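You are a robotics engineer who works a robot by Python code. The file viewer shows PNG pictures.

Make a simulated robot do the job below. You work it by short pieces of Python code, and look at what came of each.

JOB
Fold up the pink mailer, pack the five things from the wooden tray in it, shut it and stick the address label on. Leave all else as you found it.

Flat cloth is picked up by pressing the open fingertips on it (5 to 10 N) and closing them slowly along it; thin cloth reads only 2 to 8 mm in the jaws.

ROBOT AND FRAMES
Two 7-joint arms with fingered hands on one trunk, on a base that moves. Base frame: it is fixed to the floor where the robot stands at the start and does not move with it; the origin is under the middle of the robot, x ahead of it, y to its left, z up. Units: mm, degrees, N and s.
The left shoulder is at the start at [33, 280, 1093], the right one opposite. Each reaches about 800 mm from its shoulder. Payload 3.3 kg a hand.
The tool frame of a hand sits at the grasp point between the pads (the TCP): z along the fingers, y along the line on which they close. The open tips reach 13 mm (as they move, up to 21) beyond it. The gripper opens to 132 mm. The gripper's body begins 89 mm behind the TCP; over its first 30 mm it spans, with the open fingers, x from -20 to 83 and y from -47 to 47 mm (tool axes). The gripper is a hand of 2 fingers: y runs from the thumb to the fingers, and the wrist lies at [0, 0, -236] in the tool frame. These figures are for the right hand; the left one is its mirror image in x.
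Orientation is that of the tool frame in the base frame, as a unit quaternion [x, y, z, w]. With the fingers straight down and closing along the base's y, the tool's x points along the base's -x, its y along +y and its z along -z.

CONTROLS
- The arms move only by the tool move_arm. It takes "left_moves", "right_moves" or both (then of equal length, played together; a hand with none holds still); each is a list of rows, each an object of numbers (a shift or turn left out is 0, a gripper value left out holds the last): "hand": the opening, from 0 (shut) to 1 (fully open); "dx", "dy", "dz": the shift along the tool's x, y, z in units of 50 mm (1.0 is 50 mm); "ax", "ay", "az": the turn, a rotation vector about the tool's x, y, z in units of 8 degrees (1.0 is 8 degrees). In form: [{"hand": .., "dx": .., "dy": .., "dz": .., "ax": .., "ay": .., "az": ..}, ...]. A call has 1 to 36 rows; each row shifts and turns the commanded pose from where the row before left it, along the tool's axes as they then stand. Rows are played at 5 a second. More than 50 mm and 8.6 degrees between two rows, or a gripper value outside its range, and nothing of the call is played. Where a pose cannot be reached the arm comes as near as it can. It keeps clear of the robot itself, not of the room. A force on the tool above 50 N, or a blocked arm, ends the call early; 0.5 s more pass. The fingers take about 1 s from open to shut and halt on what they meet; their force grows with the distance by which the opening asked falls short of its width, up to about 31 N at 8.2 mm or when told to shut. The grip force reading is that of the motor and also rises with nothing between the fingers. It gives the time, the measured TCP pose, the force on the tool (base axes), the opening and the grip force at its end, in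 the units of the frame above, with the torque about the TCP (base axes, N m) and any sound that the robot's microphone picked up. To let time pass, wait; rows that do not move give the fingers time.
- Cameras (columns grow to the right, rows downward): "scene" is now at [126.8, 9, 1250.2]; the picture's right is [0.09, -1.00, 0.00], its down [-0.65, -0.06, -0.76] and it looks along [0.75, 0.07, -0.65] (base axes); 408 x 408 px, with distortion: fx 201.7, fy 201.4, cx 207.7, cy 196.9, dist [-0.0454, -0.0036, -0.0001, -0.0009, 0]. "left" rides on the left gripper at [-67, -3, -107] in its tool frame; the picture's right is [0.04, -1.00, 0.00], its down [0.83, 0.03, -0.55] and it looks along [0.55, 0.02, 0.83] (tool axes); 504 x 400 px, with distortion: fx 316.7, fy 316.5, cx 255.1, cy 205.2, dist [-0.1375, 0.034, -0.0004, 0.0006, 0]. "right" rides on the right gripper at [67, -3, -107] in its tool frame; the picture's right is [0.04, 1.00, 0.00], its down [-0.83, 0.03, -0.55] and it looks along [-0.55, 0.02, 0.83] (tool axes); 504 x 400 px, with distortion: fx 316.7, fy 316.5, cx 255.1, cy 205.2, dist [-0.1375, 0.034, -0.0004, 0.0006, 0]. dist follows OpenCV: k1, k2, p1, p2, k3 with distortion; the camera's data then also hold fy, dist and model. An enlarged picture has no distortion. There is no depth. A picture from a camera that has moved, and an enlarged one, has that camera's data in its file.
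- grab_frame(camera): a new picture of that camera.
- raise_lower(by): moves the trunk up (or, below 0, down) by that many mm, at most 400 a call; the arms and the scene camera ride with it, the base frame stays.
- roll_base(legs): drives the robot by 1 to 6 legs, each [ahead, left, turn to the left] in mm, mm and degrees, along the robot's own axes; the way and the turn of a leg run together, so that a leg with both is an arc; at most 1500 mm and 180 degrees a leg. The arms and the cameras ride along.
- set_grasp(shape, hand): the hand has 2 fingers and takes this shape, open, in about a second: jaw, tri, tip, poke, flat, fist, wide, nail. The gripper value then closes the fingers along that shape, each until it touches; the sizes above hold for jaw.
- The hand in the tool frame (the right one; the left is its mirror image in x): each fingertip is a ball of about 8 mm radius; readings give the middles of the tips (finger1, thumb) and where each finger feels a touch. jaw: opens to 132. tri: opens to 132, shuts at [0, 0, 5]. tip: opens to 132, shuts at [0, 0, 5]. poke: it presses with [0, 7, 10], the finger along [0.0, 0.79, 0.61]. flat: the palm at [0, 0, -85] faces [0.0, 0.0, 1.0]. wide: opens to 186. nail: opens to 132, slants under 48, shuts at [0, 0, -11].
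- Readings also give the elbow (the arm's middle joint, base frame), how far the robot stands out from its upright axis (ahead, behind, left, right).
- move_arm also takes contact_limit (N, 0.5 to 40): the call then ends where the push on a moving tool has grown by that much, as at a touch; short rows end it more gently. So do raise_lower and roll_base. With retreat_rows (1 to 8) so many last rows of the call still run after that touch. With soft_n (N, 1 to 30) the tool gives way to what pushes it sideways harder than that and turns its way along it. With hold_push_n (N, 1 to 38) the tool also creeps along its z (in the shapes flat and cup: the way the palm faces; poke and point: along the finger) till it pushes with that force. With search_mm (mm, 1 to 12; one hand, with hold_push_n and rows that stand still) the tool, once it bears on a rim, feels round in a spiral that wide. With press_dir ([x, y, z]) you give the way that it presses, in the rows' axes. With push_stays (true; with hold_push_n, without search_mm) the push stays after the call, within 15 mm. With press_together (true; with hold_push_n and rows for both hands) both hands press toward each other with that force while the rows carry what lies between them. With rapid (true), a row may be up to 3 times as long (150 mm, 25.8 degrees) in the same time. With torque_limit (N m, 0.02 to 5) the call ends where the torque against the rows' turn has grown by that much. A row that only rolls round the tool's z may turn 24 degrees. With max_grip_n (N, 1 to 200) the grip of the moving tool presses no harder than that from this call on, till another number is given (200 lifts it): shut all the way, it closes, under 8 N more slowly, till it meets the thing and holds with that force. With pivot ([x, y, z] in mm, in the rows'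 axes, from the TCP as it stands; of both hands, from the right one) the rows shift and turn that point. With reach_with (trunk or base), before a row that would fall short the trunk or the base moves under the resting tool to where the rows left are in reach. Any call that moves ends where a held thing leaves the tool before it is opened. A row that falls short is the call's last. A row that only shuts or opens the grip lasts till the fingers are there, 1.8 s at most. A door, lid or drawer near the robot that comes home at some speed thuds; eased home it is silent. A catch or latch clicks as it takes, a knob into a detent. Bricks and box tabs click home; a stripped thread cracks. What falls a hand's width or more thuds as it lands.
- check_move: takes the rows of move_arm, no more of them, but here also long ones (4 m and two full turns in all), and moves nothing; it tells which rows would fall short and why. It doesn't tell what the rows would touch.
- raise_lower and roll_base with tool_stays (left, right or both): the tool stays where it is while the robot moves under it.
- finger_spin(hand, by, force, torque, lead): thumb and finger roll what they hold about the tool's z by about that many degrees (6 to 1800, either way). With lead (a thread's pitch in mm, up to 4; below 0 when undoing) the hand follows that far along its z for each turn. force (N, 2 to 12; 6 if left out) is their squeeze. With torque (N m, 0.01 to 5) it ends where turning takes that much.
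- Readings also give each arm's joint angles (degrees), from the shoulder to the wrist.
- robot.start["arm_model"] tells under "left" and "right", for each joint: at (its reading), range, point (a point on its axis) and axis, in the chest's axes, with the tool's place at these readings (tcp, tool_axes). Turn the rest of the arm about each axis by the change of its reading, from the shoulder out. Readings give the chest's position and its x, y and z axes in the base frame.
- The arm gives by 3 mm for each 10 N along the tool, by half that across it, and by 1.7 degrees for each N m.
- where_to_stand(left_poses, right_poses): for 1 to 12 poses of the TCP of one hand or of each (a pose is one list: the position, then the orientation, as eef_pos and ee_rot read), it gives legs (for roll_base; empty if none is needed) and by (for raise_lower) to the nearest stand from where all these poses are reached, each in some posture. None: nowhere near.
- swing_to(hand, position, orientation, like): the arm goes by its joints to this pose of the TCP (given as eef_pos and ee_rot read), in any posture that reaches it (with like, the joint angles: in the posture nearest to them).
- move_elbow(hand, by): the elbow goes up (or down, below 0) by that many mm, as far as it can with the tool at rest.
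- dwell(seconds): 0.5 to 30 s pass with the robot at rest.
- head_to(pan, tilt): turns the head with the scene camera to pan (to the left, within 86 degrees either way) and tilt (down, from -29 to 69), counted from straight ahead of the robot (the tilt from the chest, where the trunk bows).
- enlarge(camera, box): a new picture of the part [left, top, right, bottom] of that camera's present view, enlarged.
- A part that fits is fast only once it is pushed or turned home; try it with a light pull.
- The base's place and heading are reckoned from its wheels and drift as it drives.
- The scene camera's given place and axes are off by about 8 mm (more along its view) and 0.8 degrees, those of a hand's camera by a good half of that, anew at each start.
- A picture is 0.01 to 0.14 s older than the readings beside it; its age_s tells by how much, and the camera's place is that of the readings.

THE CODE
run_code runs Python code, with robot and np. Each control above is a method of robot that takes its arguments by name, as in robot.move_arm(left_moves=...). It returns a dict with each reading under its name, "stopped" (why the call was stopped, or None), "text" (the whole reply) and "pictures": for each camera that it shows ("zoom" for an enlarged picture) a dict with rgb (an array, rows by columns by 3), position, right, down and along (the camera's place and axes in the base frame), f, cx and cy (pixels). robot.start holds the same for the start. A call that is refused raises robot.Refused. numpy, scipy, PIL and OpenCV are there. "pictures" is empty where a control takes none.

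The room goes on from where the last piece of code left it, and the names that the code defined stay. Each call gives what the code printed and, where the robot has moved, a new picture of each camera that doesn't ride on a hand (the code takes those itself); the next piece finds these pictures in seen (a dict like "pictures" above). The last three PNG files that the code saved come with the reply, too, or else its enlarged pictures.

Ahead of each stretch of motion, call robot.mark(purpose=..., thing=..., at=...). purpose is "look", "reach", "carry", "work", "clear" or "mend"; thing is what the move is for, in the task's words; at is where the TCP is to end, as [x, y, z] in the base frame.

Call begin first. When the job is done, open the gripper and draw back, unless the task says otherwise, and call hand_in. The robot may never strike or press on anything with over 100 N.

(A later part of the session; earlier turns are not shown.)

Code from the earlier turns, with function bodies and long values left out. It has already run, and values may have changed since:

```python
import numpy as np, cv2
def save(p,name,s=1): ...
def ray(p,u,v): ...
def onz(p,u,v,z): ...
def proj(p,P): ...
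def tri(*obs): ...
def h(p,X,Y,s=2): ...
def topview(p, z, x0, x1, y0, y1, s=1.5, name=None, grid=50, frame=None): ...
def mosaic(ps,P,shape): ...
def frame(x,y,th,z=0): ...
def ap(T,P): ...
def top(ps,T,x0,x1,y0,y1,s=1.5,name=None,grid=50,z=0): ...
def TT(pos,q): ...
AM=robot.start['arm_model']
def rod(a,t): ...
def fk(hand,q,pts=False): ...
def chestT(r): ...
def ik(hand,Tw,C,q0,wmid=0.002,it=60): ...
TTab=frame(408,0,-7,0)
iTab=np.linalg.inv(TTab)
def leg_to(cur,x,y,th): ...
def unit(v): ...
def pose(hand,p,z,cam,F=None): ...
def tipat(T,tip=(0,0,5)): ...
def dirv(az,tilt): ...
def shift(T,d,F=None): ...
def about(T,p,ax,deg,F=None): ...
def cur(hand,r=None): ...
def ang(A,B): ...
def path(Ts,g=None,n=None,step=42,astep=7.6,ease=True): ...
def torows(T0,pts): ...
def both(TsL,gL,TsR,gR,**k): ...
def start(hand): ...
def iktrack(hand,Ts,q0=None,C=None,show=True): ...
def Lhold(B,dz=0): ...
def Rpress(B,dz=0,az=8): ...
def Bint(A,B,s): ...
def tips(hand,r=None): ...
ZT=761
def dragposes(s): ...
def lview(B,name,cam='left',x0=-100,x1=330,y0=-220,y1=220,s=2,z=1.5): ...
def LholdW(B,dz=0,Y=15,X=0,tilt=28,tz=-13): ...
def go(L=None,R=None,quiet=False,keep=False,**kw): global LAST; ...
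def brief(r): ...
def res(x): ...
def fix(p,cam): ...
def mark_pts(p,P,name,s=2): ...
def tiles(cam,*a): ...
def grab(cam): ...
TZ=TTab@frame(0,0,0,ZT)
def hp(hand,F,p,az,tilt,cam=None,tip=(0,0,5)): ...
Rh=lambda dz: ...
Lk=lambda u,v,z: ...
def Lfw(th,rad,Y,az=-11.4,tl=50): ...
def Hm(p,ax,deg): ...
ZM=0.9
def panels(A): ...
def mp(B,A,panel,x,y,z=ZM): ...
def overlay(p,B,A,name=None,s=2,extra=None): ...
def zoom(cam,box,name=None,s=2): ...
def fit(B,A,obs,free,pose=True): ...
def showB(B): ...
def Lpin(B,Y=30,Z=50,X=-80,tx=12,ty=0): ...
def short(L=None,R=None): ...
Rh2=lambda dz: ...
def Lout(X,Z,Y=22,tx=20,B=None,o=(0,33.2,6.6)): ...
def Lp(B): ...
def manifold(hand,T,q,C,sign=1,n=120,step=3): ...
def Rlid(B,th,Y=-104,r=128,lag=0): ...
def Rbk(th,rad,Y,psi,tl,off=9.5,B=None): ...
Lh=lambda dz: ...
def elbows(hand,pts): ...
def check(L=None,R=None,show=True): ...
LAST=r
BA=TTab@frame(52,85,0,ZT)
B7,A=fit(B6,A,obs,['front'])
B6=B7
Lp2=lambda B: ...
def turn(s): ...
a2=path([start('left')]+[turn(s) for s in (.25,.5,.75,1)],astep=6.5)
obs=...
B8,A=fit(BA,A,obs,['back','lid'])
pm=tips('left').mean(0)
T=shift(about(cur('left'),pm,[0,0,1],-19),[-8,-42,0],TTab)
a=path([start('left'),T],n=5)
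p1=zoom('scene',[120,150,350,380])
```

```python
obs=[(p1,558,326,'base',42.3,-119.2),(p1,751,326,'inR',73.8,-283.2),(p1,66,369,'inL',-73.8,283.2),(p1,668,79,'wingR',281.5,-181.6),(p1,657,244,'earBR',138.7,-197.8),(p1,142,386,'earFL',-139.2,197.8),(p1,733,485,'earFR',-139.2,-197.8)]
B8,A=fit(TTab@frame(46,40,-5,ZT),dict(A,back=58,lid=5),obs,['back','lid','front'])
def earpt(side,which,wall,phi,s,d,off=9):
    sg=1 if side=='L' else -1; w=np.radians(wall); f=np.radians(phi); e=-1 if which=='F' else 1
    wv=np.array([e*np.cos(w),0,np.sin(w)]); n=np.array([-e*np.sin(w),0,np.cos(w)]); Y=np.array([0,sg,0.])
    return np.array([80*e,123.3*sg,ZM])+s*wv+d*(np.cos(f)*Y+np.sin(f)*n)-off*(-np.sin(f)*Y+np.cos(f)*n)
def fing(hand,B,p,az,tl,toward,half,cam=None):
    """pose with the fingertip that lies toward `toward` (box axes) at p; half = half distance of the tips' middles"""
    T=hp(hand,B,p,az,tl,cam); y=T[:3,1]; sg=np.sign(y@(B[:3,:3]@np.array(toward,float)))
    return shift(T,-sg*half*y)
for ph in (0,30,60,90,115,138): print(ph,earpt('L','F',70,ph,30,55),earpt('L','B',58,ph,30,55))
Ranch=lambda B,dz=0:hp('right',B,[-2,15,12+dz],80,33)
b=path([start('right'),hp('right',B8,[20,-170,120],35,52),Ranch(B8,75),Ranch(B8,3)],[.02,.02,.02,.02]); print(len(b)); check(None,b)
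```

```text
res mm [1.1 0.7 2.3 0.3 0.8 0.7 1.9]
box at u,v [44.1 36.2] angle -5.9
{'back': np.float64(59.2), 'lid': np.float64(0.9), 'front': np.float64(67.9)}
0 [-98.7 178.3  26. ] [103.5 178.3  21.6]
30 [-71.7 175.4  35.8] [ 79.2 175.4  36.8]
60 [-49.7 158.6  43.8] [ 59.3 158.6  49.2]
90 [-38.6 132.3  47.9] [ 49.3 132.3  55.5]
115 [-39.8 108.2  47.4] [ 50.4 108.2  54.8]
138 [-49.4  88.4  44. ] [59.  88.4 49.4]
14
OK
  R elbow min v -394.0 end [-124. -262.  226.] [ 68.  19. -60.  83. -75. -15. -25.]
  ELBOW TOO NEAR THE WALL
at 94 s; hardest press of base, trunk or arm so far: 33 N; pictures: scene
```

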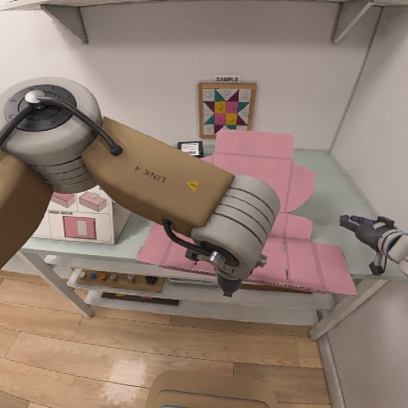

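```python
def swivel(hand,q):
    T,P,_=fk(hand,q,True); s,e,w=P[1],P[3],P[4]; ax=unit(w-s); d=unit(np.array([0,0,-1.])-ax*(-ax[2])); o=np.cross(ax,d)*(-1 if hand=='right' else 1)*-1
    if o[1]*(1 if hand=='left' else -1)<0: o=-o
    v=e-s; return np.degrees(np.arctan2(v@o,v@d))%360
def spread(hand,T,C=None,vmin=-362):
    C=chestT(LAST) if C is None else C; W=np.linalg.inv(TZ)@C; rg=np.array(AM[hand]['range']); rng=np.random.default_rng(1); sol={}
    for i in range(14):
        q,e=ik(hand,T,C,rng.uniform(rg[:,0],rg[:,1]),it=60)
        if e>0.5: continue
        if int(swivel(hand,q)//10) in sol: continue
        for qq in [q]+manifold(hand,T,q,C,1,n=60,step=7)+manifold(hand,T,q,C,-1,n=60,step=7):
            sol.setdefault(int(swivel(hand,qq)//10),(qq,ap(W,fk(hand,qq,True)[1][3])))
    s=''.join(('.' if k not in sol else ('x' if (hand=='right' and sol[k][1][1]<vmin) else ('b' if sol[k][0][1]<-15 else 'O'))) for k in list(range(32,36))+list(range(0,23)))
    return s[:4]+'|'+s[4:13]+'|'+s[13:22]+'|'+s[22:]
B=B8; hf=43
tests={'now':cur('right'),'anchor':Ranch(B),
'Fear0 az30':fing('right',B,earpt('R','F',68,0,30,55),30,45,[-1,1,0],0),'Fear0 az75':fing('right',B,earpt('R','F',68,0,30,55),75,30,[-1,0,0],hf),
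'Fear138':fing('right',B,earpt('R','F',68,138,30,50),80,33,[-1,0,0],hf),
'Bear0':fing('right',B,earpt('R','B',59,0,30,58),75,28,[1,0,0],hf),'Bear138':fing('right',B,earpt('R','B',59,138,30,50),85,33,[1,0,0],hf),
'hook az10 t55':hp('right',B,[-66,-185,-15],10,55),'hook az0 t40':hp('right',B,[-66,-185,-15],0,40),'hook az20 t75':hp('right',B,[-66,-185,-15],20,75),
'roll0':hp('right',B,[0,-200,130],0,15),'roll1':hp('right',B,[0,-122,40],0,15),'roll0 t30':hp('right',B,[0,-200,130],0,30),'roll1 t30':hp('right',B,[0,-122,40],0,30)}
print(' '*16,'in  |down->out|out ->up |in')
for k,T in tests.items(): print(f'{k:16s}',spread('right',T))
```

```text
in  |down->out|out ->up |in
now              bOOO|OOOOxxxxx|xxxxxxO..|.....
anchor           ..bb|....OOOOO|OOOOOO...|.....
Fear0 az30       ....|.........|.........|.....
Fear0 az75       ....|......xxx|xxxxxOO..|...OO
Fear138          ....|......xxx|xxxOO....|...bb
Bear0            ....|......OOO|OOOOO....|...OO
Bear138          ....|......OOO|OOOOO....|...bb
hook az10 t55    OOOO|OOOOOO..x|xOOOO....|.....
hook az0 t40     ..OO|OOOOOOxxx|xxxOO....|.....
hook az20 t75    ..bO|OOOOOOOxx|xxxxx....|.....
roll0            ....|.........|.OOOOO...|.....
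roll1            ....|.........|OOOOOOO..|.....
roll0 t30        ....|.........|.OOOOO...|.....
roll1 t30        ...O|OOOOO....|.OOOOOO..|.....
at 94 s; hardest press of base, trunk or arm so far: 33 N; pictures: none, as the robot has not moved
```

```python
B=B8; G70=0.37; HF=43
LF=lambda ph,off=9,d=55:fing('left',B,earpt('L','F',68,ph,30,d,off),-75,33,[-1,0,0],HF)
best=None
for via in ([100,-130,135,30,50],[130,-110,140,30,45],[110,-100,150,40,40],[120,-150,130,15,50],[140,-90,150,45,45]):
    Ts=[start('right'),hp('right',TZ,via[:3],*via[3:]),Ranch(B,85),Ranch(B,3)]; e,q=elbows('right',path(Ts)); print(via,e[:,1].min().round(),q.round())
```

```text
[100, -130, 135, 30, 50] -375.0 [ 69.  19. -62.  83. -74. -14. -24.]
[130, -110, 140, 30, 45] -364.0 [ 69.  19. -62.  83. -74. -14. -24.]
[110, -100, 150, 40, 40] -385.0 [ 71.  20. -64.  84. -72. -13. -23.]
[120, -150, 130, 15, 50] -370.0 [ 69.  19. -62.  83. -74. -14. -24.]
[140, -90, 150, 45, 45] -356.0 [ 69.  19. -62.  83. -74. -14. -24.]
at 94 s; hardest press of base, trunk or arm so far: 33 N; pictures: none, as the robot has not moved
```

```python
Tl=[start('left'),shift(start('left'),[0,4,2]),fing('left',B,[-128,110,40],-45,24,[-1,0,0],HF),LF(0,20,58)]
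Tr=[start('right'),hp('right',TZ,[135,-90,150],45,45),Ranch(B,85),Ranch(B,4)]
a,b=both(Tl,[0,.3,G70,G70],Tr,[.02]*4)
robot.mark(purpose='reach',thing='left ears of the pink mailer',at=list(a[-1][0][:3,3]))
if check(a,b):
    go(a,b); go(None,[(start('right'),None)]*4,hold_push_n=20,push_stays=True,press_dir=list(cur('right')[:3,:3].T@[0,0,-1.]))
print(LAST['left_fingertips'],ap(np.linalg.inv(B),tips('left')),ap(np.linalg.inv(B),tips('right')))
p1=zoom('scene',[120,150,350,380]); overlay(p1,B,A,'a.png'); p2=grab('left'); overlay(p2,B,A,'b.png'); p3=grab('right'); overlay(p3,B,A,'c.png');
```

```text
OK
  R elbow min v -359.0 end [-122. -264.  231.] [ 70.  19. -62.  83. -74. -14. -24.]
  L elbow end [-154.  555.  334.] [  95.   45. -105.  106.  -45.    8.  -18.]
   left off target [ 0.9 -0.7 -0.9] 0.4
   right off target [-0.6  0.8  0.7] 0.2
t 98.2 stopped: None
  L pos [433.3 235.4 785.5] uvz [ -3.6 236.7 785.5] F [ 0.6 -0.5  0.2] w 67.7 gf 0.1 q [  95   45 -104  107  -46    8  -17] elb [-152  556 1094]
  R pos [455.9  44.  781.9] uvz [ 42.2  49.5 781.9] F [ 0.5 -0.1  0.7] w 2.2 gf 0.1 q [ 78  23 -77  88 -64  -7 -16] elb [-114 -281 1025]
   hardest press of base, trunk or arm so far: 33 N
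   right off target [ 0.9  0.  -4. ] 0.9
t 99.5 stopped: None
  L pos [432.9 235.4 785.5] uvz [ -4.  236.7 785.5] F [ 0.5 -0.2  0.7] w 67.7 gf 0.1 q [  95   44 -104  107  -46    8  -17] elb [-152  555 1091]
  R pos [456.8  44.  777.9] uvz [ 43.1  49.6 777.9] F [-1.9 -1.5 21.5] w 4.4 gf 0.1 q [ 77  24 -77  88 -62  -7 -18] elb [-117 -282 1023]
   left_mean force: [-0.13, -0.04, 0.09] | right_mean force: [-1.52, -1.85, 14.41] | right_touch: [[5.2, 8.3, 13.8], [4.1, -10.7, 14.2]] | hardest press of base, trunk or arm so far: 33 N
[[0.8, 41.9, 5.4], [0.1, -41.8, 4.9]] [[-107.8  180.1   20.6]
 [ -27.3  202.7   20.2]] [[-10.9  17.8  12.8]
 [  6.8  13.5  12.6]]
at 100 s; hardest press of base, trunk or arm so far: 33 N; pictures: scene, a.png, b.png, c.png
```

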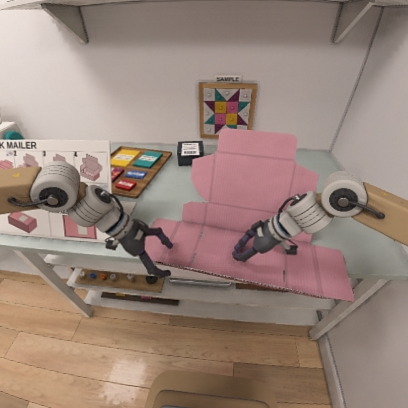

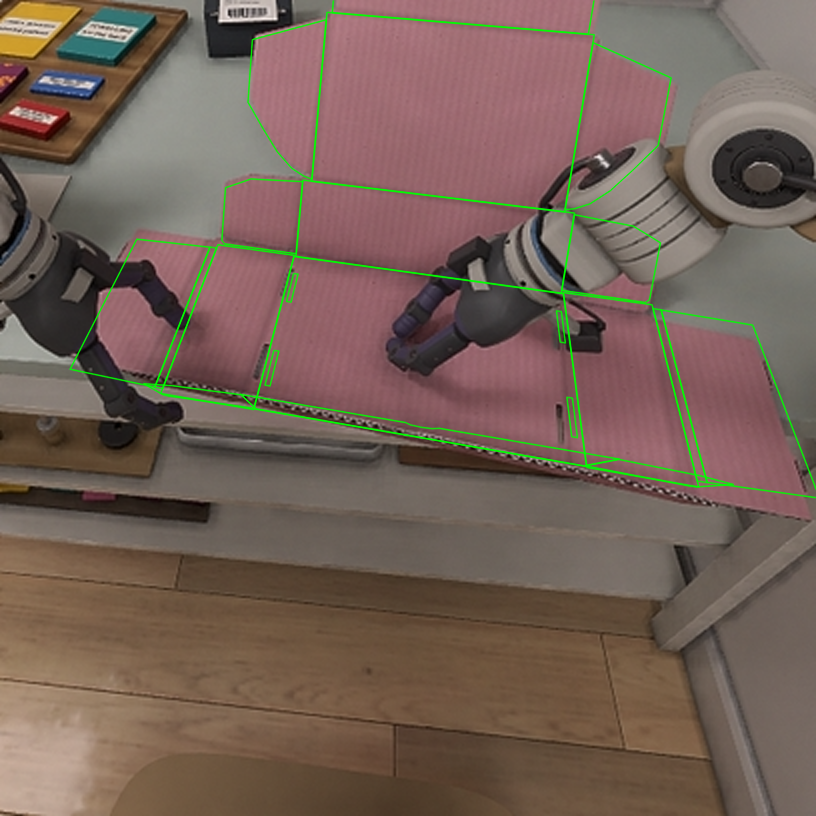

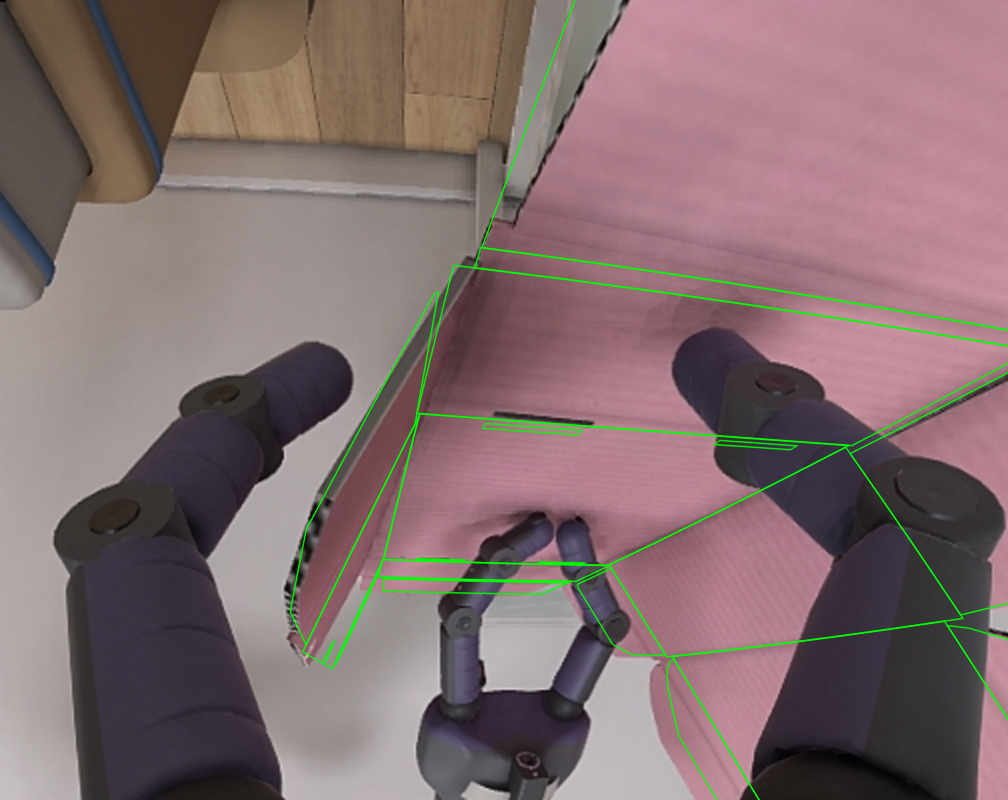

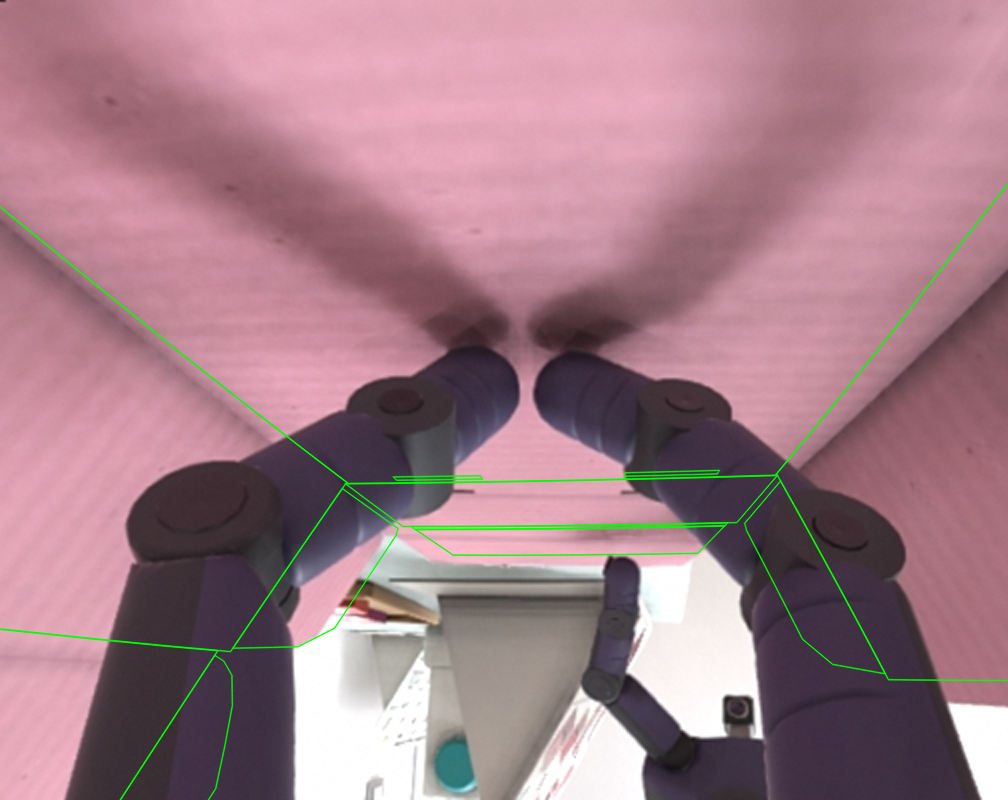

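```python
obs=[(p1,560,423,'base',-42.3,-119.2),(p1,261,362,'base',-42.3,119.2),(p1,135,232,'inL',73.8,283.2),(p1,746,337,'inR',73.8,-283.2),(p1,253,36,'wingL',281.5,181.6),(p1,676,87,'wingR',281.5,-181.6),(p1,227,183,'earBL',138.7,197.8),(p1,718,505,'earFR',-139.2,-197.8)]
B,A=fit(B8,A,obs,['back','lid','front'])
LF=lambda ph,off=9,d=55,az=-75:fing('left',B,earpt('L','F',68,ph,30,d,off),az,33,[-1,0,0],42)
a=[(LF(*p),None) for p in ((0,10,57),(18,9,57),(40,9,56),(62,9,55),(84,9,54,-78),(104,9,53,-81),(122,9,52,-84),(135,9,52,-86),(140,9,52,-87))]
robot.mark(purpose='work',thing='left ears of the pink mailer: fold them in',at=list(a[-1][0][:3,3]))
if check(a): go(a,None)
p1=zoom('scene',[130,170,290,330]); overlay(p1,B,dict(A,earFL=138),'a.png'); p2=grab('left'); overlay(p2,B,dict(A,earFL=138),'b.png');
```

```text
res mm [0.3 0.4 1.1 3.8 1.9 1.4 1.6 0.5]
box at u,v [42.6 44.2] angle -8.3
{'back': np.float64(52.7), 'lid': np.float64(13.4), 'front': np.float64(63.7)}
OK
  L elbow end [-98. 439. 348.] [  98.   19. -106.   77.  -48.   26.  -28.]
   left off target [-0.9 -0.9  1.6] 0.3
t 101.8 stopped: None
  L pos [468.  131.8 810.6] uvz [ 43.5 138.1 810.6] F [0.1 1.3 1.3] w 66.5 gf 0.1 q [  98   20 -104   79  -49   24  -28] elb [ -98  443 1108]
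  R pos [457.   43.8 778.2] uvz [ 43.3  49.4 778.2] F [-4.  -2.2 19.8] w 2.8 gf 0.1 q [ 77  23 -77  88 -62  -7 -18] elb [-117 -280 1019]
   left_touch: [[5.0, 47.6, 9.0], -] | right_touch: [[4.9, 8.8, 14.1], [5.3, -11.8, 14.0]] | hardest press of base, trunk or arm so far: 33 N
at 102 s; hardest press of base, trunk or arm so far: 33 N; pictures: scene, a.png, b.png
```

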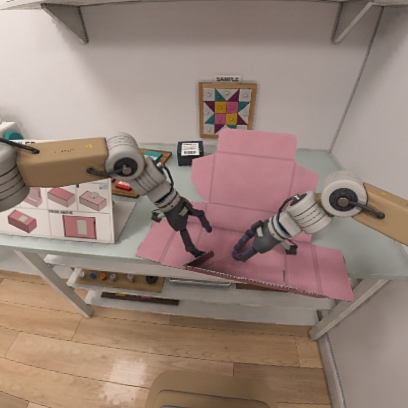

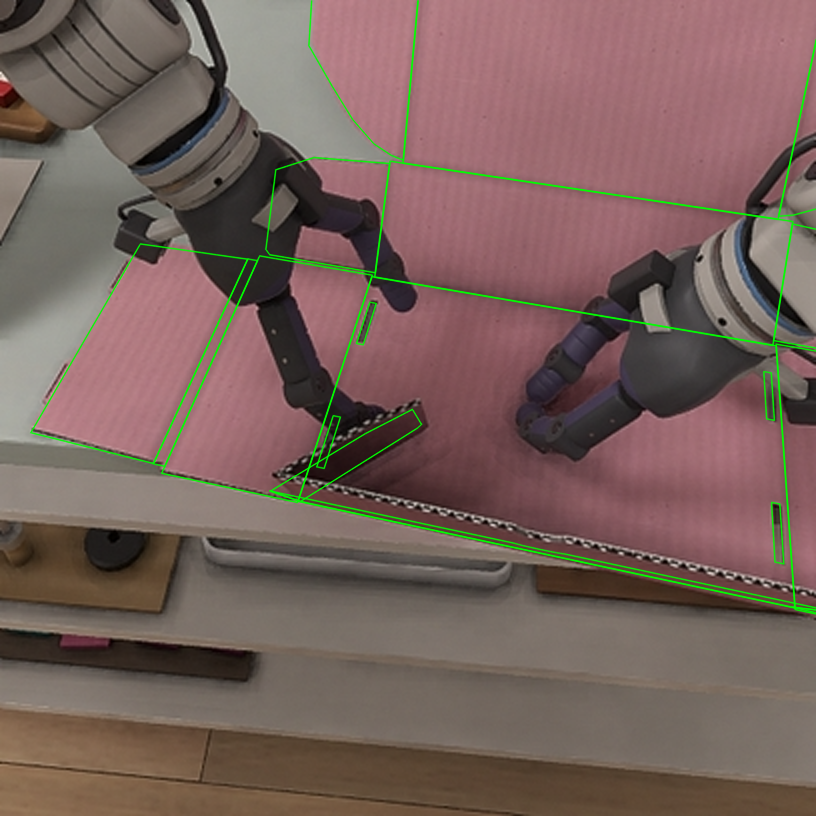

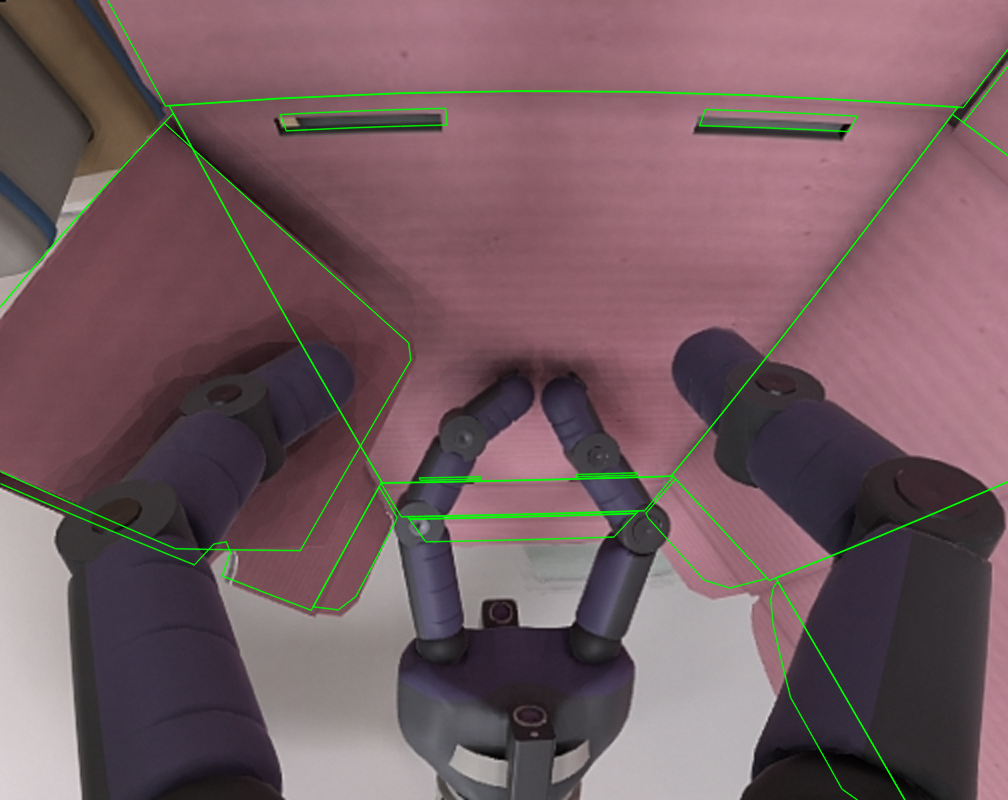

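```python
LF=lambda ph,off=9,d=55,az=-75,w=65,s=28:fing('left',B,earpt('L','F',w,ph,s,d,off),az,33,[-1,0,0],42)
a=[(LF(*p),None) for p in ((146,9,52,-88),(153,9,52,-90),(160,9,52,-92),(165,9,52,-93))]
if check(a): go(a,None,contact_limit=2.5)
print(ap(np.linalg.inv(B),tips('left')))
p1=zoom('scene',[150,215,250,315],'a.png')
```

```text
OK
  L elbow end [-94. 429. 343.] [  97.   17. -105.   78.  -49.   26.  -32.]
   left off target [ 0.7 -0.6 -1.2] 0.1
t 104.2 stopped: None
  L pos [447.8 119.2 799.6] uvz [ 25.  123.2 799.6] F [0.8 0.4 0.5] w 68.5 gf 0.0 q [  98   17 -107   78  -47   26  -31] elb [ -97  431 1106]
  R pos [456.6  42.9 778.1] uvz [ 43.   48.5 778.1] F [-3.6 -3.1 20.5] w 0.1 gf 0.1 q [ 77  24 -77  88 -62  -7 -18] elb [-118 -279 1021]
   left_touch: [[4.7, 50.1, 9.4], -] | right_touch: [[5.3, 7.5, 14.0], [5.6, -9.6, 14.3]] | hardest press of base, trunk or arm so far: 33 N
[[-71.1  74.6  35.4]
 [ 12.7  70.6  34.5]]
at 104 s; hardest press of base, trunk or arm so far: 33 N; pictures: scene, a.png
```

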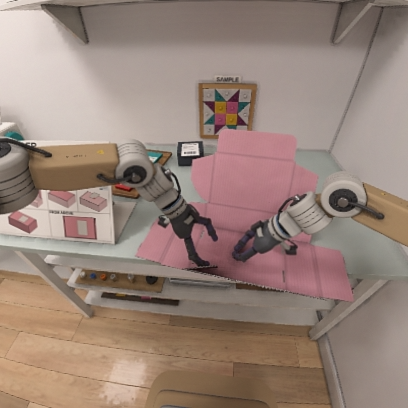

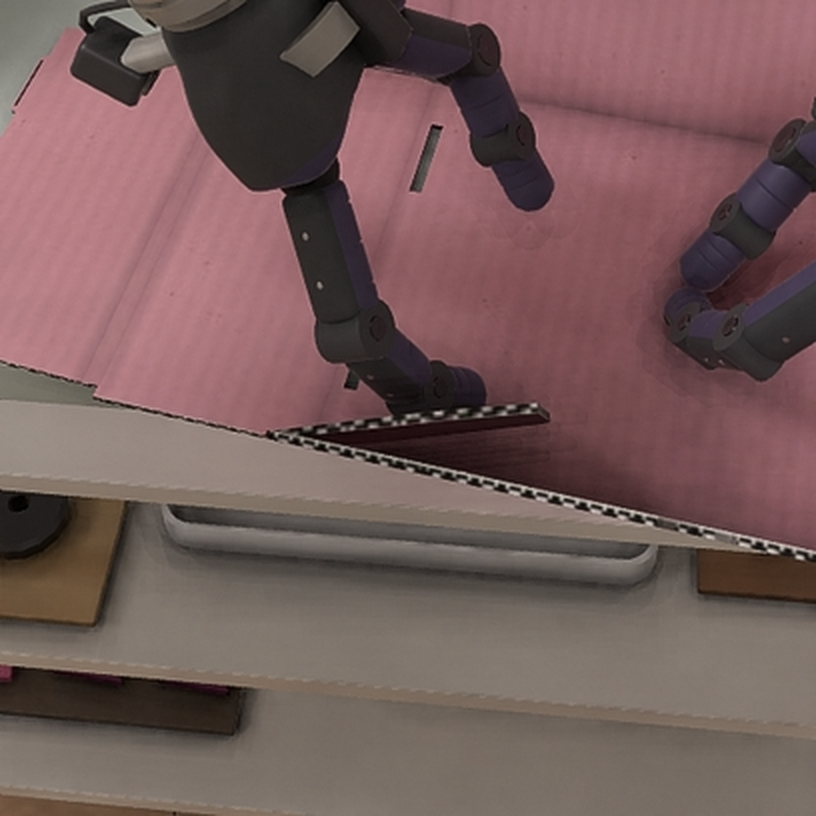

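```python
LB=lambda ph,off=9,d=55,az=-75,tl=31,w=56,s=28:fing('left',B,earpt('L','B',w,ph,s,d,off),az,tl,[1,0,0],42)
Ts=[start('left'),LF(125,9,52,-85),LF(80,10,56,-78),fing('left',B,[70,212,42],-66,31,[1,0,0],42),fing('left',B,[124,213,26],-62,30,[1,0,0],42),fing('left',B,[127,186,22],-62,30,[1,0,0],42)]
a=path(Ts,step=36)
robot.mark(purpose='reach',thing='back left ear of the pink mailer',at=list(a[-1][0][:3,3]))
if check(a): go(a,None)
p1=zoom('scene',[130,150,290,310],'a.png'); p2=grab('left'); overlay(p2,B,dict(A,earFL=80,back=56,lid=8),'b.png');
```

```text
OK
  L elbow end [-93. 412. 332.] [  95.   14. -109.   51.  -47.   26.  -21.]
   left off target [-0.4 -0.   0.6] 0.4
t 106.3 stopped: None
  L pos [585.3 177.8 787.9] uvz [154.3 198.1 787.9] F [ 0.5 -0.2  0.4] w 67.6 gf 0.0 q [  95   16 -107   54  -49   23  -21] elb [ -95  422 1094]
  R pos [456.4  43.4 777.7] uvz [ 42.8  49.  777.7] F [-3.1 -2.2 17.9] w 3.0 gf 0.0 q [ 77  23 -77  88 -62  -7 -18] elb [-118 -279 1021]
   right_touch: [[4.3, 7.7, 13.6], [4.5, -10.9, 13.6]] | hardest press of base, trunk or arm so far: 33 N
at 106 s; hardest press of base, trunk or arm so far: 33 N; pictures: scene, a.png, b.png
```

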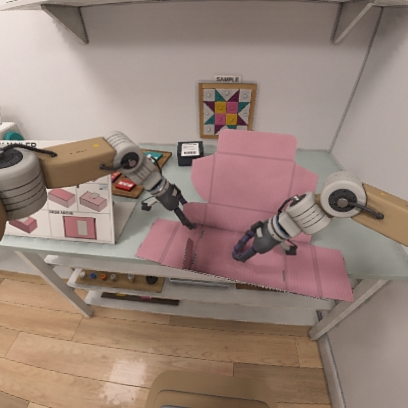

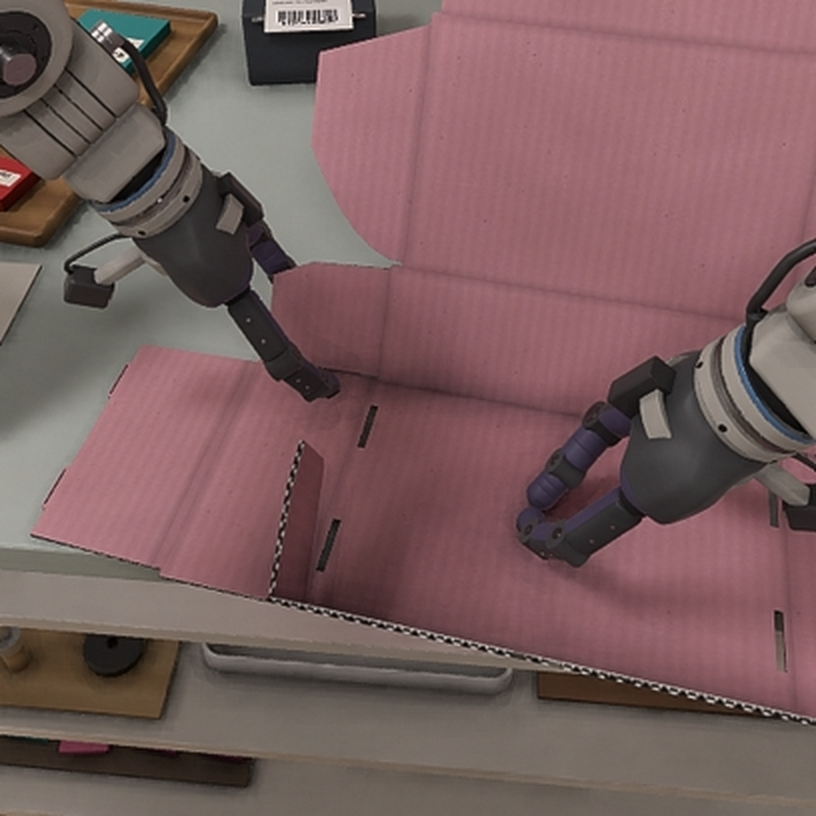

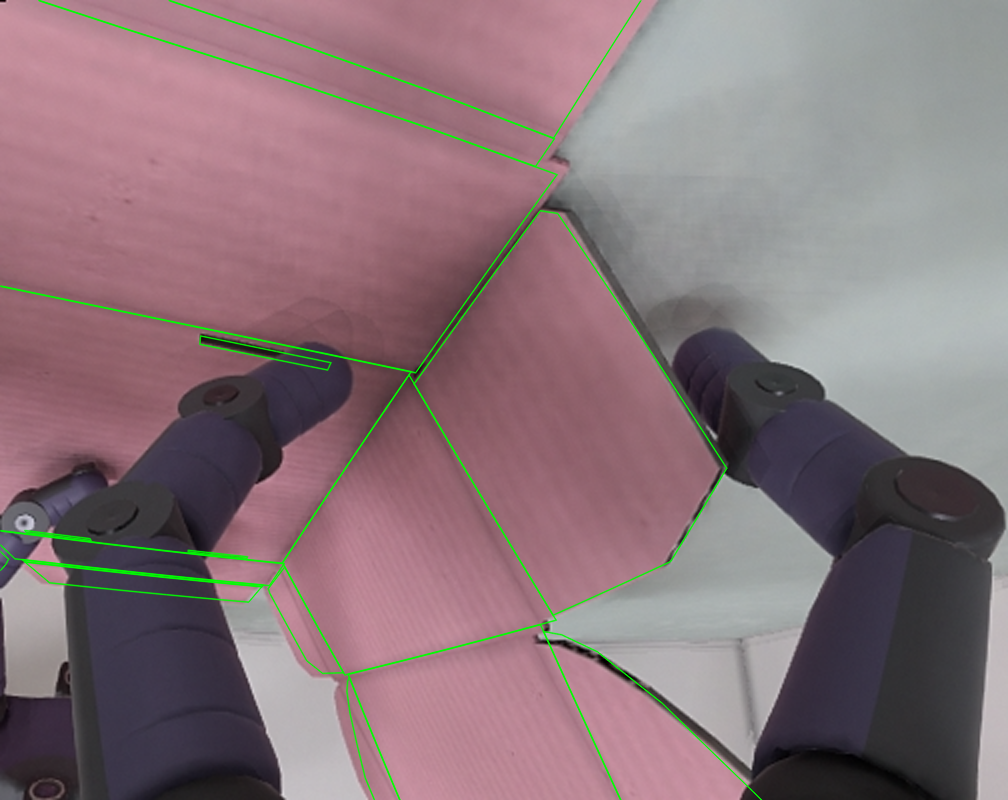

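```python
def half(g): return 42+(g-.37)*93   # wide shape: half distance of the tips' middles
def LB(ph,g,off=9,d=55,az=-75,tl=31,w=57,s=29): return (fing('left',B,earpt('L','B',w,ph,s,d,off),az,tl,[1,0,0],half(g)),g)
a=[LB(*p) for p in ((0,.35,16,60,-63),(14,.3,11,59,-66),(34,.23,9,57,-71),(56,.17,9,55,-76),(78,.16,9,54,-81),(100,.16,9,53,-85),(121,.16,9,52,-87),(140,.16,9,52,-87),(156,.16,9,52,-86),(163,.16,9,52,-85))]
robot.mark(purpose='work',thing='left ears of the pink mailer: fold them in',at=list(a[-1][0][:3,3]))
if check(a): go(a,None)
p1=zoom('scene',[130,150,290,310],'a.png'); p2=grab('left'); overlay(p2,B,dict(A,earFL=85,earBL=160,back=54,lid=8),'b.png');
```

```text
OK
  L elbow end [-91. 346. 341.] [  97.    1. -114.   43.  -49.   41.  -34.]
   left off target [ 1.6 -1.  -1.2] 0.6
t 108.8 stopped: None
  L pos [528.9  97.8 802.3] uvz [108.1 111.8 802.3] F [-1.4 -0.1  0.9] w 29.8 gf 0.1 q [  97    1 -114   44  -49   41  -35] elb [ -89  345 1105]
  R pos [456.9  43.1 777.8] uvz [ 43.3  48.7 777.8] F [-2.  -2.9 20.4] w 1.9 gf 0.0 q [ 77  23 -77  88 -62  -7 -18] elb [-118 -279 1021]
   left_touch: [-, [3.3, -28.6, 13.1]] | right_touch: [[5.3, 7.7, 14.1], [5.0, -11.1, 13.8]] | hardest press of base, trunk or arm so far: 33 N
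at 109 s; hardest press of base, trunk or arm so far: 33 N; pictures: scene, a.png, b.png
```

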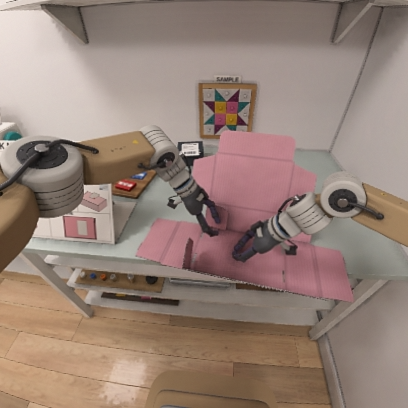

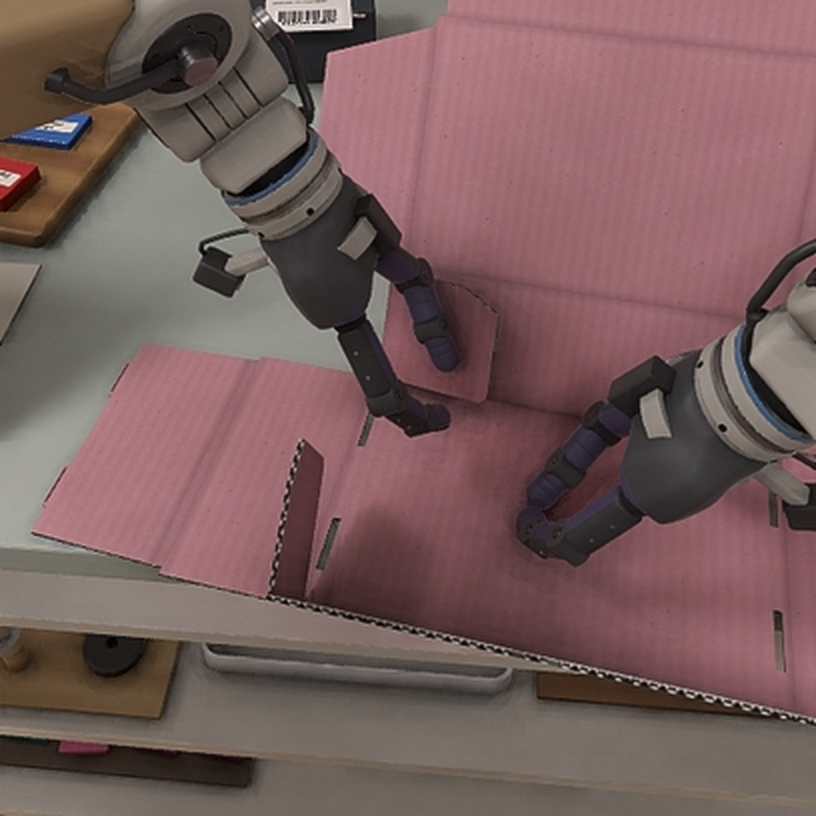

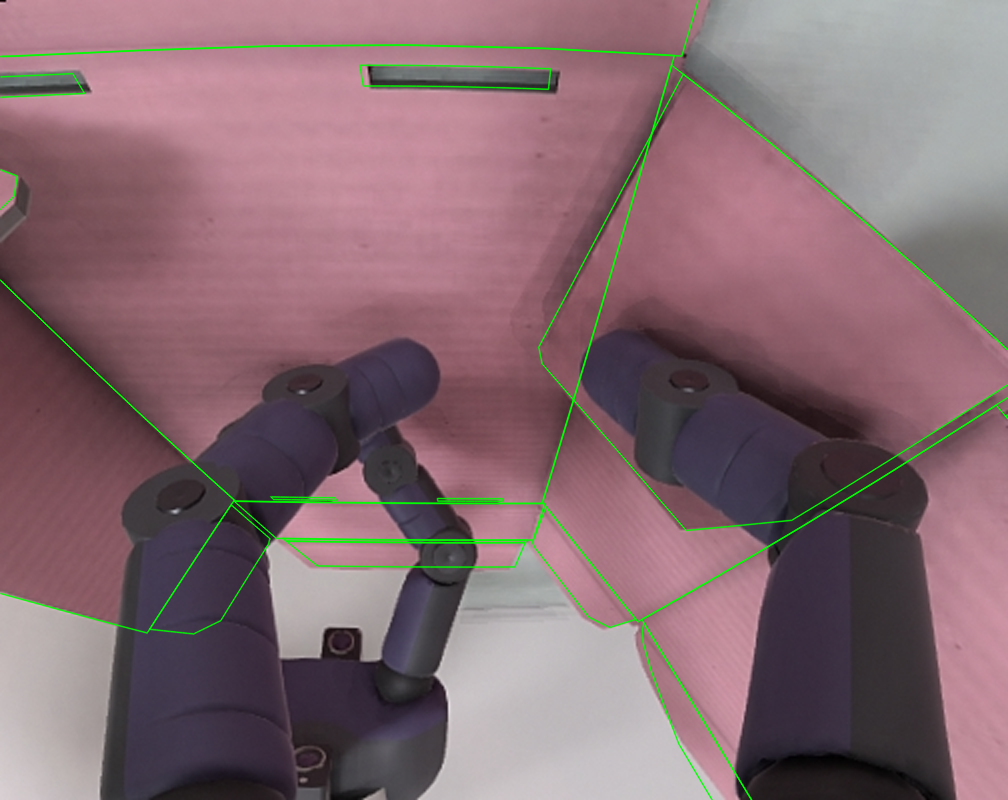

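```python
def halfj(g): return 8.5+65.5*g
def RF(ph,g=.5,off=9,d=55,az=85,tl=28,w=64,s=29): return (fing('right',B,earpt('R','F',w,ph,s,d,off),az,tl,[-1,0,0],halfj(g)),g)
def RB(ph,g,off=9,d=55,az=75,tl=28,w=55,s=29): return (fing('right',B,earpt('R','B',w,ph,s,d,off),az,tl,[1,0,0],halfj(g)),g)
C=chestT(LAST); W=np.linalg.inv(TZ)@C
ms=manifold('right',cur('right'),LAST['right_joint angles'],C,1)
def elbs(hand,pts,q):
    out=[]
    for T,_ in pts:
        q,e=ik(hand,T,C,q); out.append(np.r_[ap(W,fk(hand,q,True)[1][3]),e])
    return np.array(out),q
b=path([start('right'),hp('right',B,[-15,-50,62],85,30),fing('right',B,[-75,-175,62],88,28,[-1,0,0],41),fing('right',B,[-118,-215,35],85,28,[-1,0,0],41),RF(0,off=20,d=58)[0]],[.02,.15,.45,.5,.5])
bf=[RF(*p) for p in ((0,.5,10,57),(18,.5,9,57),(40,.5,9,56),(62,.5,9,55),(84,.5,9,54,86),(104,.5,9,53,87),(122,.5,9,52,88),(140,.5,9,52,89),(154,.5,9,52,91),(162,.5,9,52,92))]
for q in ms[::6]+ms[-1:]:
    e,q2=elbs('right',b+bf,q); print(q.round(),ap(W,fk('right',q,True)[1][3]).round(),'-> min v',e[:,1].min().round(),'err',e[:,3].max().round(1),q2.round())
```

```text
[ 78.  23. -79.  87. -60.  -6. -18.] [-117. -280.  265.] -> min v -441.0 err 0.0 [ 83.  34. -78.  97. -72.   2. -22.]
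[ 85.  24. -92.  89. -52.  -1. -12.] [-112. -283.  293.] -> min v -443.0 err 0.0 [ 91.  35. -91.  99. -61.   7. -18.]
[  92.   23. -103.   90.  -42.    3.   -7.] [-109. -280.  321.] -> min v -441.0 err 0.0 [ 100.   34. -105.  101.  -51.   11.  -14.]
[  99.   21. -115.   92.  -33.    6.   -1.] [-106. -272.  348.] -> min v -436.0 err 0.0 [ 108.   32. -119.  102.  -39.   14.  -10.]
[ 105.   18. -127.   92.  -23.    8.    5.] [-105. -259.  374.] -> min v -423.0 err 0.0 [ 115.   28. -131.  103.  -28.   16.   -5.]
[ 110.   13. -137.   93.  -12.    9.   11.] [-105. -240.  397.] -> min v -419.0 err 0.0 [ 116.   27. -133.  103.  -25.   16.   -4.]
[ 114.    9. -146.   93.   -3.   10.   16.] [-107. -221.  413.] -> min v -419.0 err 0.0 [ 116.   27. -134.  103.  -25.   16.   -4.]
at 109 s; hardest press of base, trunk or arm so far: 33 N; pictures: none, as the robot has not moved
```

```python
def hq(hand,B,p,yaw,tx,ty,toward=None,hf=0):
    """fingers down, leaning so that they point tx toward +X and ty toward +Y; camera toward azimuth yaw"""
    z=unit([np.tan(np.radians(tx)),np.tan(np.radians(ty)),-1]); T=tipat(pose(hand,p,z,[np.cos(np.radians(yaw)),np.sin(np.radians(yaw)),0],B))
    if toward is None: return T
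    y=T[:3,1]; return shift(T,-np.sign(y@(B[:3,:3]@np.array(toward,float)))*hf*y)
q=ms[24]
for tx,ty,g in ((0,10,.5),(0,10,.9),(-8,10,.9),(0,0,.9),(-10,0,.9),(0,15,1)):
    hf=halfj(g); P=lambda p:hq('right',B,p,-90,tx,ty,[-1,0,0],hf)
    b=path([start('right'),hq('right',B,[-5,-50,85],-95,0,18),P([-90,-170,92]),P([-128,-178,88]),P(earpt('R','F',64,0,32,55,20))])+[(P(earpt('R','F',64,ph,32,54)),g) for ph in (0,30,60,90,120,150,162)]
    e,q2=elbs('right',b,q); print(tx,ty,g,'min v',e[:,1].min().round(),'err',e[:,3].max().round(1),q2.round())
```

```text
0 10 0.5 min v -325.0 err 0.0 [ 119.   11. -130.   97.  -42.   21.    6.]
0 10 0.9 min v -318.0 err 0.0 [ 118.    9. -132.   89.  -42.   25.    2.]
-8 10 0.9 min v -306.0 err 0.0 [ 114.    6. -134.   78.  -42.   38.   -3.]
0 0 0.9 min v -266.0 err 0.0 [ 119.   -2. -134.   81.  -48.   31.    3.]
-10 0 0.9 min v -255.0 err 0.0 [ 113.   -6. -140.   66.  -48.   48.   -5.]
0 15 1 min v -339.0 err 0.0 [ 117.   14. -131.   90.  -38.   24.   -1.]
at 109 s; hardest press of base, trunk or arm so far: 33 N; pictures: none, as the robot has not moved
```

```python
a=[LB(*p) for p in ((140,.16,9,52,-87,31,55),(112,.16,9,53,-86,31,55),(88,.15,10,55,-84,30,55),(74,.1,12,58,-82,29,55))]
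robot.mark(purpose='clear',thing='back left ear of the pink mailer',at=list(a[-1][0][:3,3]))
if check(a): go(a,None,quiet=True)
r=robot.move_elbow(hand='right',by=105); LAST=r; brief(r)
Lanch=lambda dz:hp('left',B,[0,0,12+dz],-72,22)
PF=lambda p:hq('right',B,p,-90,0,12,[-1,0,0],41)
Tl=[start('left'),hp('left',B,[8,132,82],-80,26),hp('left',B,[3,60,66],-75,23),Lanch(4)]
Tr=[start('right'),hq('right',B,[-5,-55,85],-95,0,20),PF([-92,-170,90]),PF([-132,-180,82]),PF(earpt('R','F',64,0,34,55,24))]
a,b=both(Tl,[.1,.035,.035,.035],Tr,[.02,.2,.5,.5,.5],step=36)
print(len(a),check(a,b))
```

```text
OK
  L elbow end [-95. 421. 360.] [ 101.   16. -109.   59.  -54.   34.  -35.]
t 111.6 stopped: None
  L pos [530.  176.2 819.1] uvz [ 99.6 189.8 819.1] F [-0.6 -0.2  0.4] w 18.3 gf 0.1 q [ 102   17 -111   64  -51   33  -32] elb [ -97  431 1128]
  R pos [456.   43.8 777.4] uvz [ 42.3  49.3 777.4] F [-1.4 -3.6 20. ] w 3.0 gf 0.0 q [ 102   20 -121   93  -28    6    2] elb [-105 -268 1124]
   right_touch: [[5.1, 7.4, 14.0], [5.5, -11.2, 12.9]] | hardest press of base, trunk or arm so far: 33 N
OK
  R elbow min v -348.0 end [-153. -339.  426.] [ 119.   35. -131.  118.  -46.    8.   -3.]
  L elbow end [-95. 322. 345.] [  97.   -4. -107.   64.  -54.   14.   -6.]
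11 True
at 112 s; hardest press of base, trunk or arm so far: 33 N; pictures: scene
```

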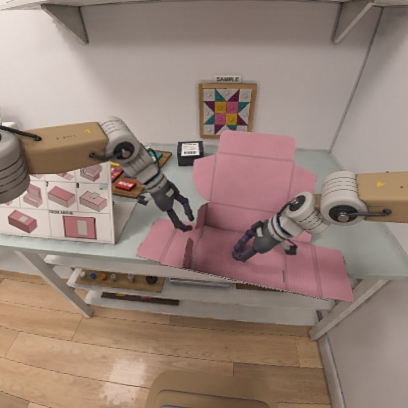

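```python
import inspect
np.set_printoptions(precision=2,suppress=True)
ps=grab('scene'); pl=grab('left'); pr=grab('right')
save(ps,'s.png',2); save(pl,'l.png',2); save(pr,'r.png',2)
```

```text
at 112 s; hardest press of base, trunk or arm so far: 33 N; pictures: s.png, l.png, r.png
```

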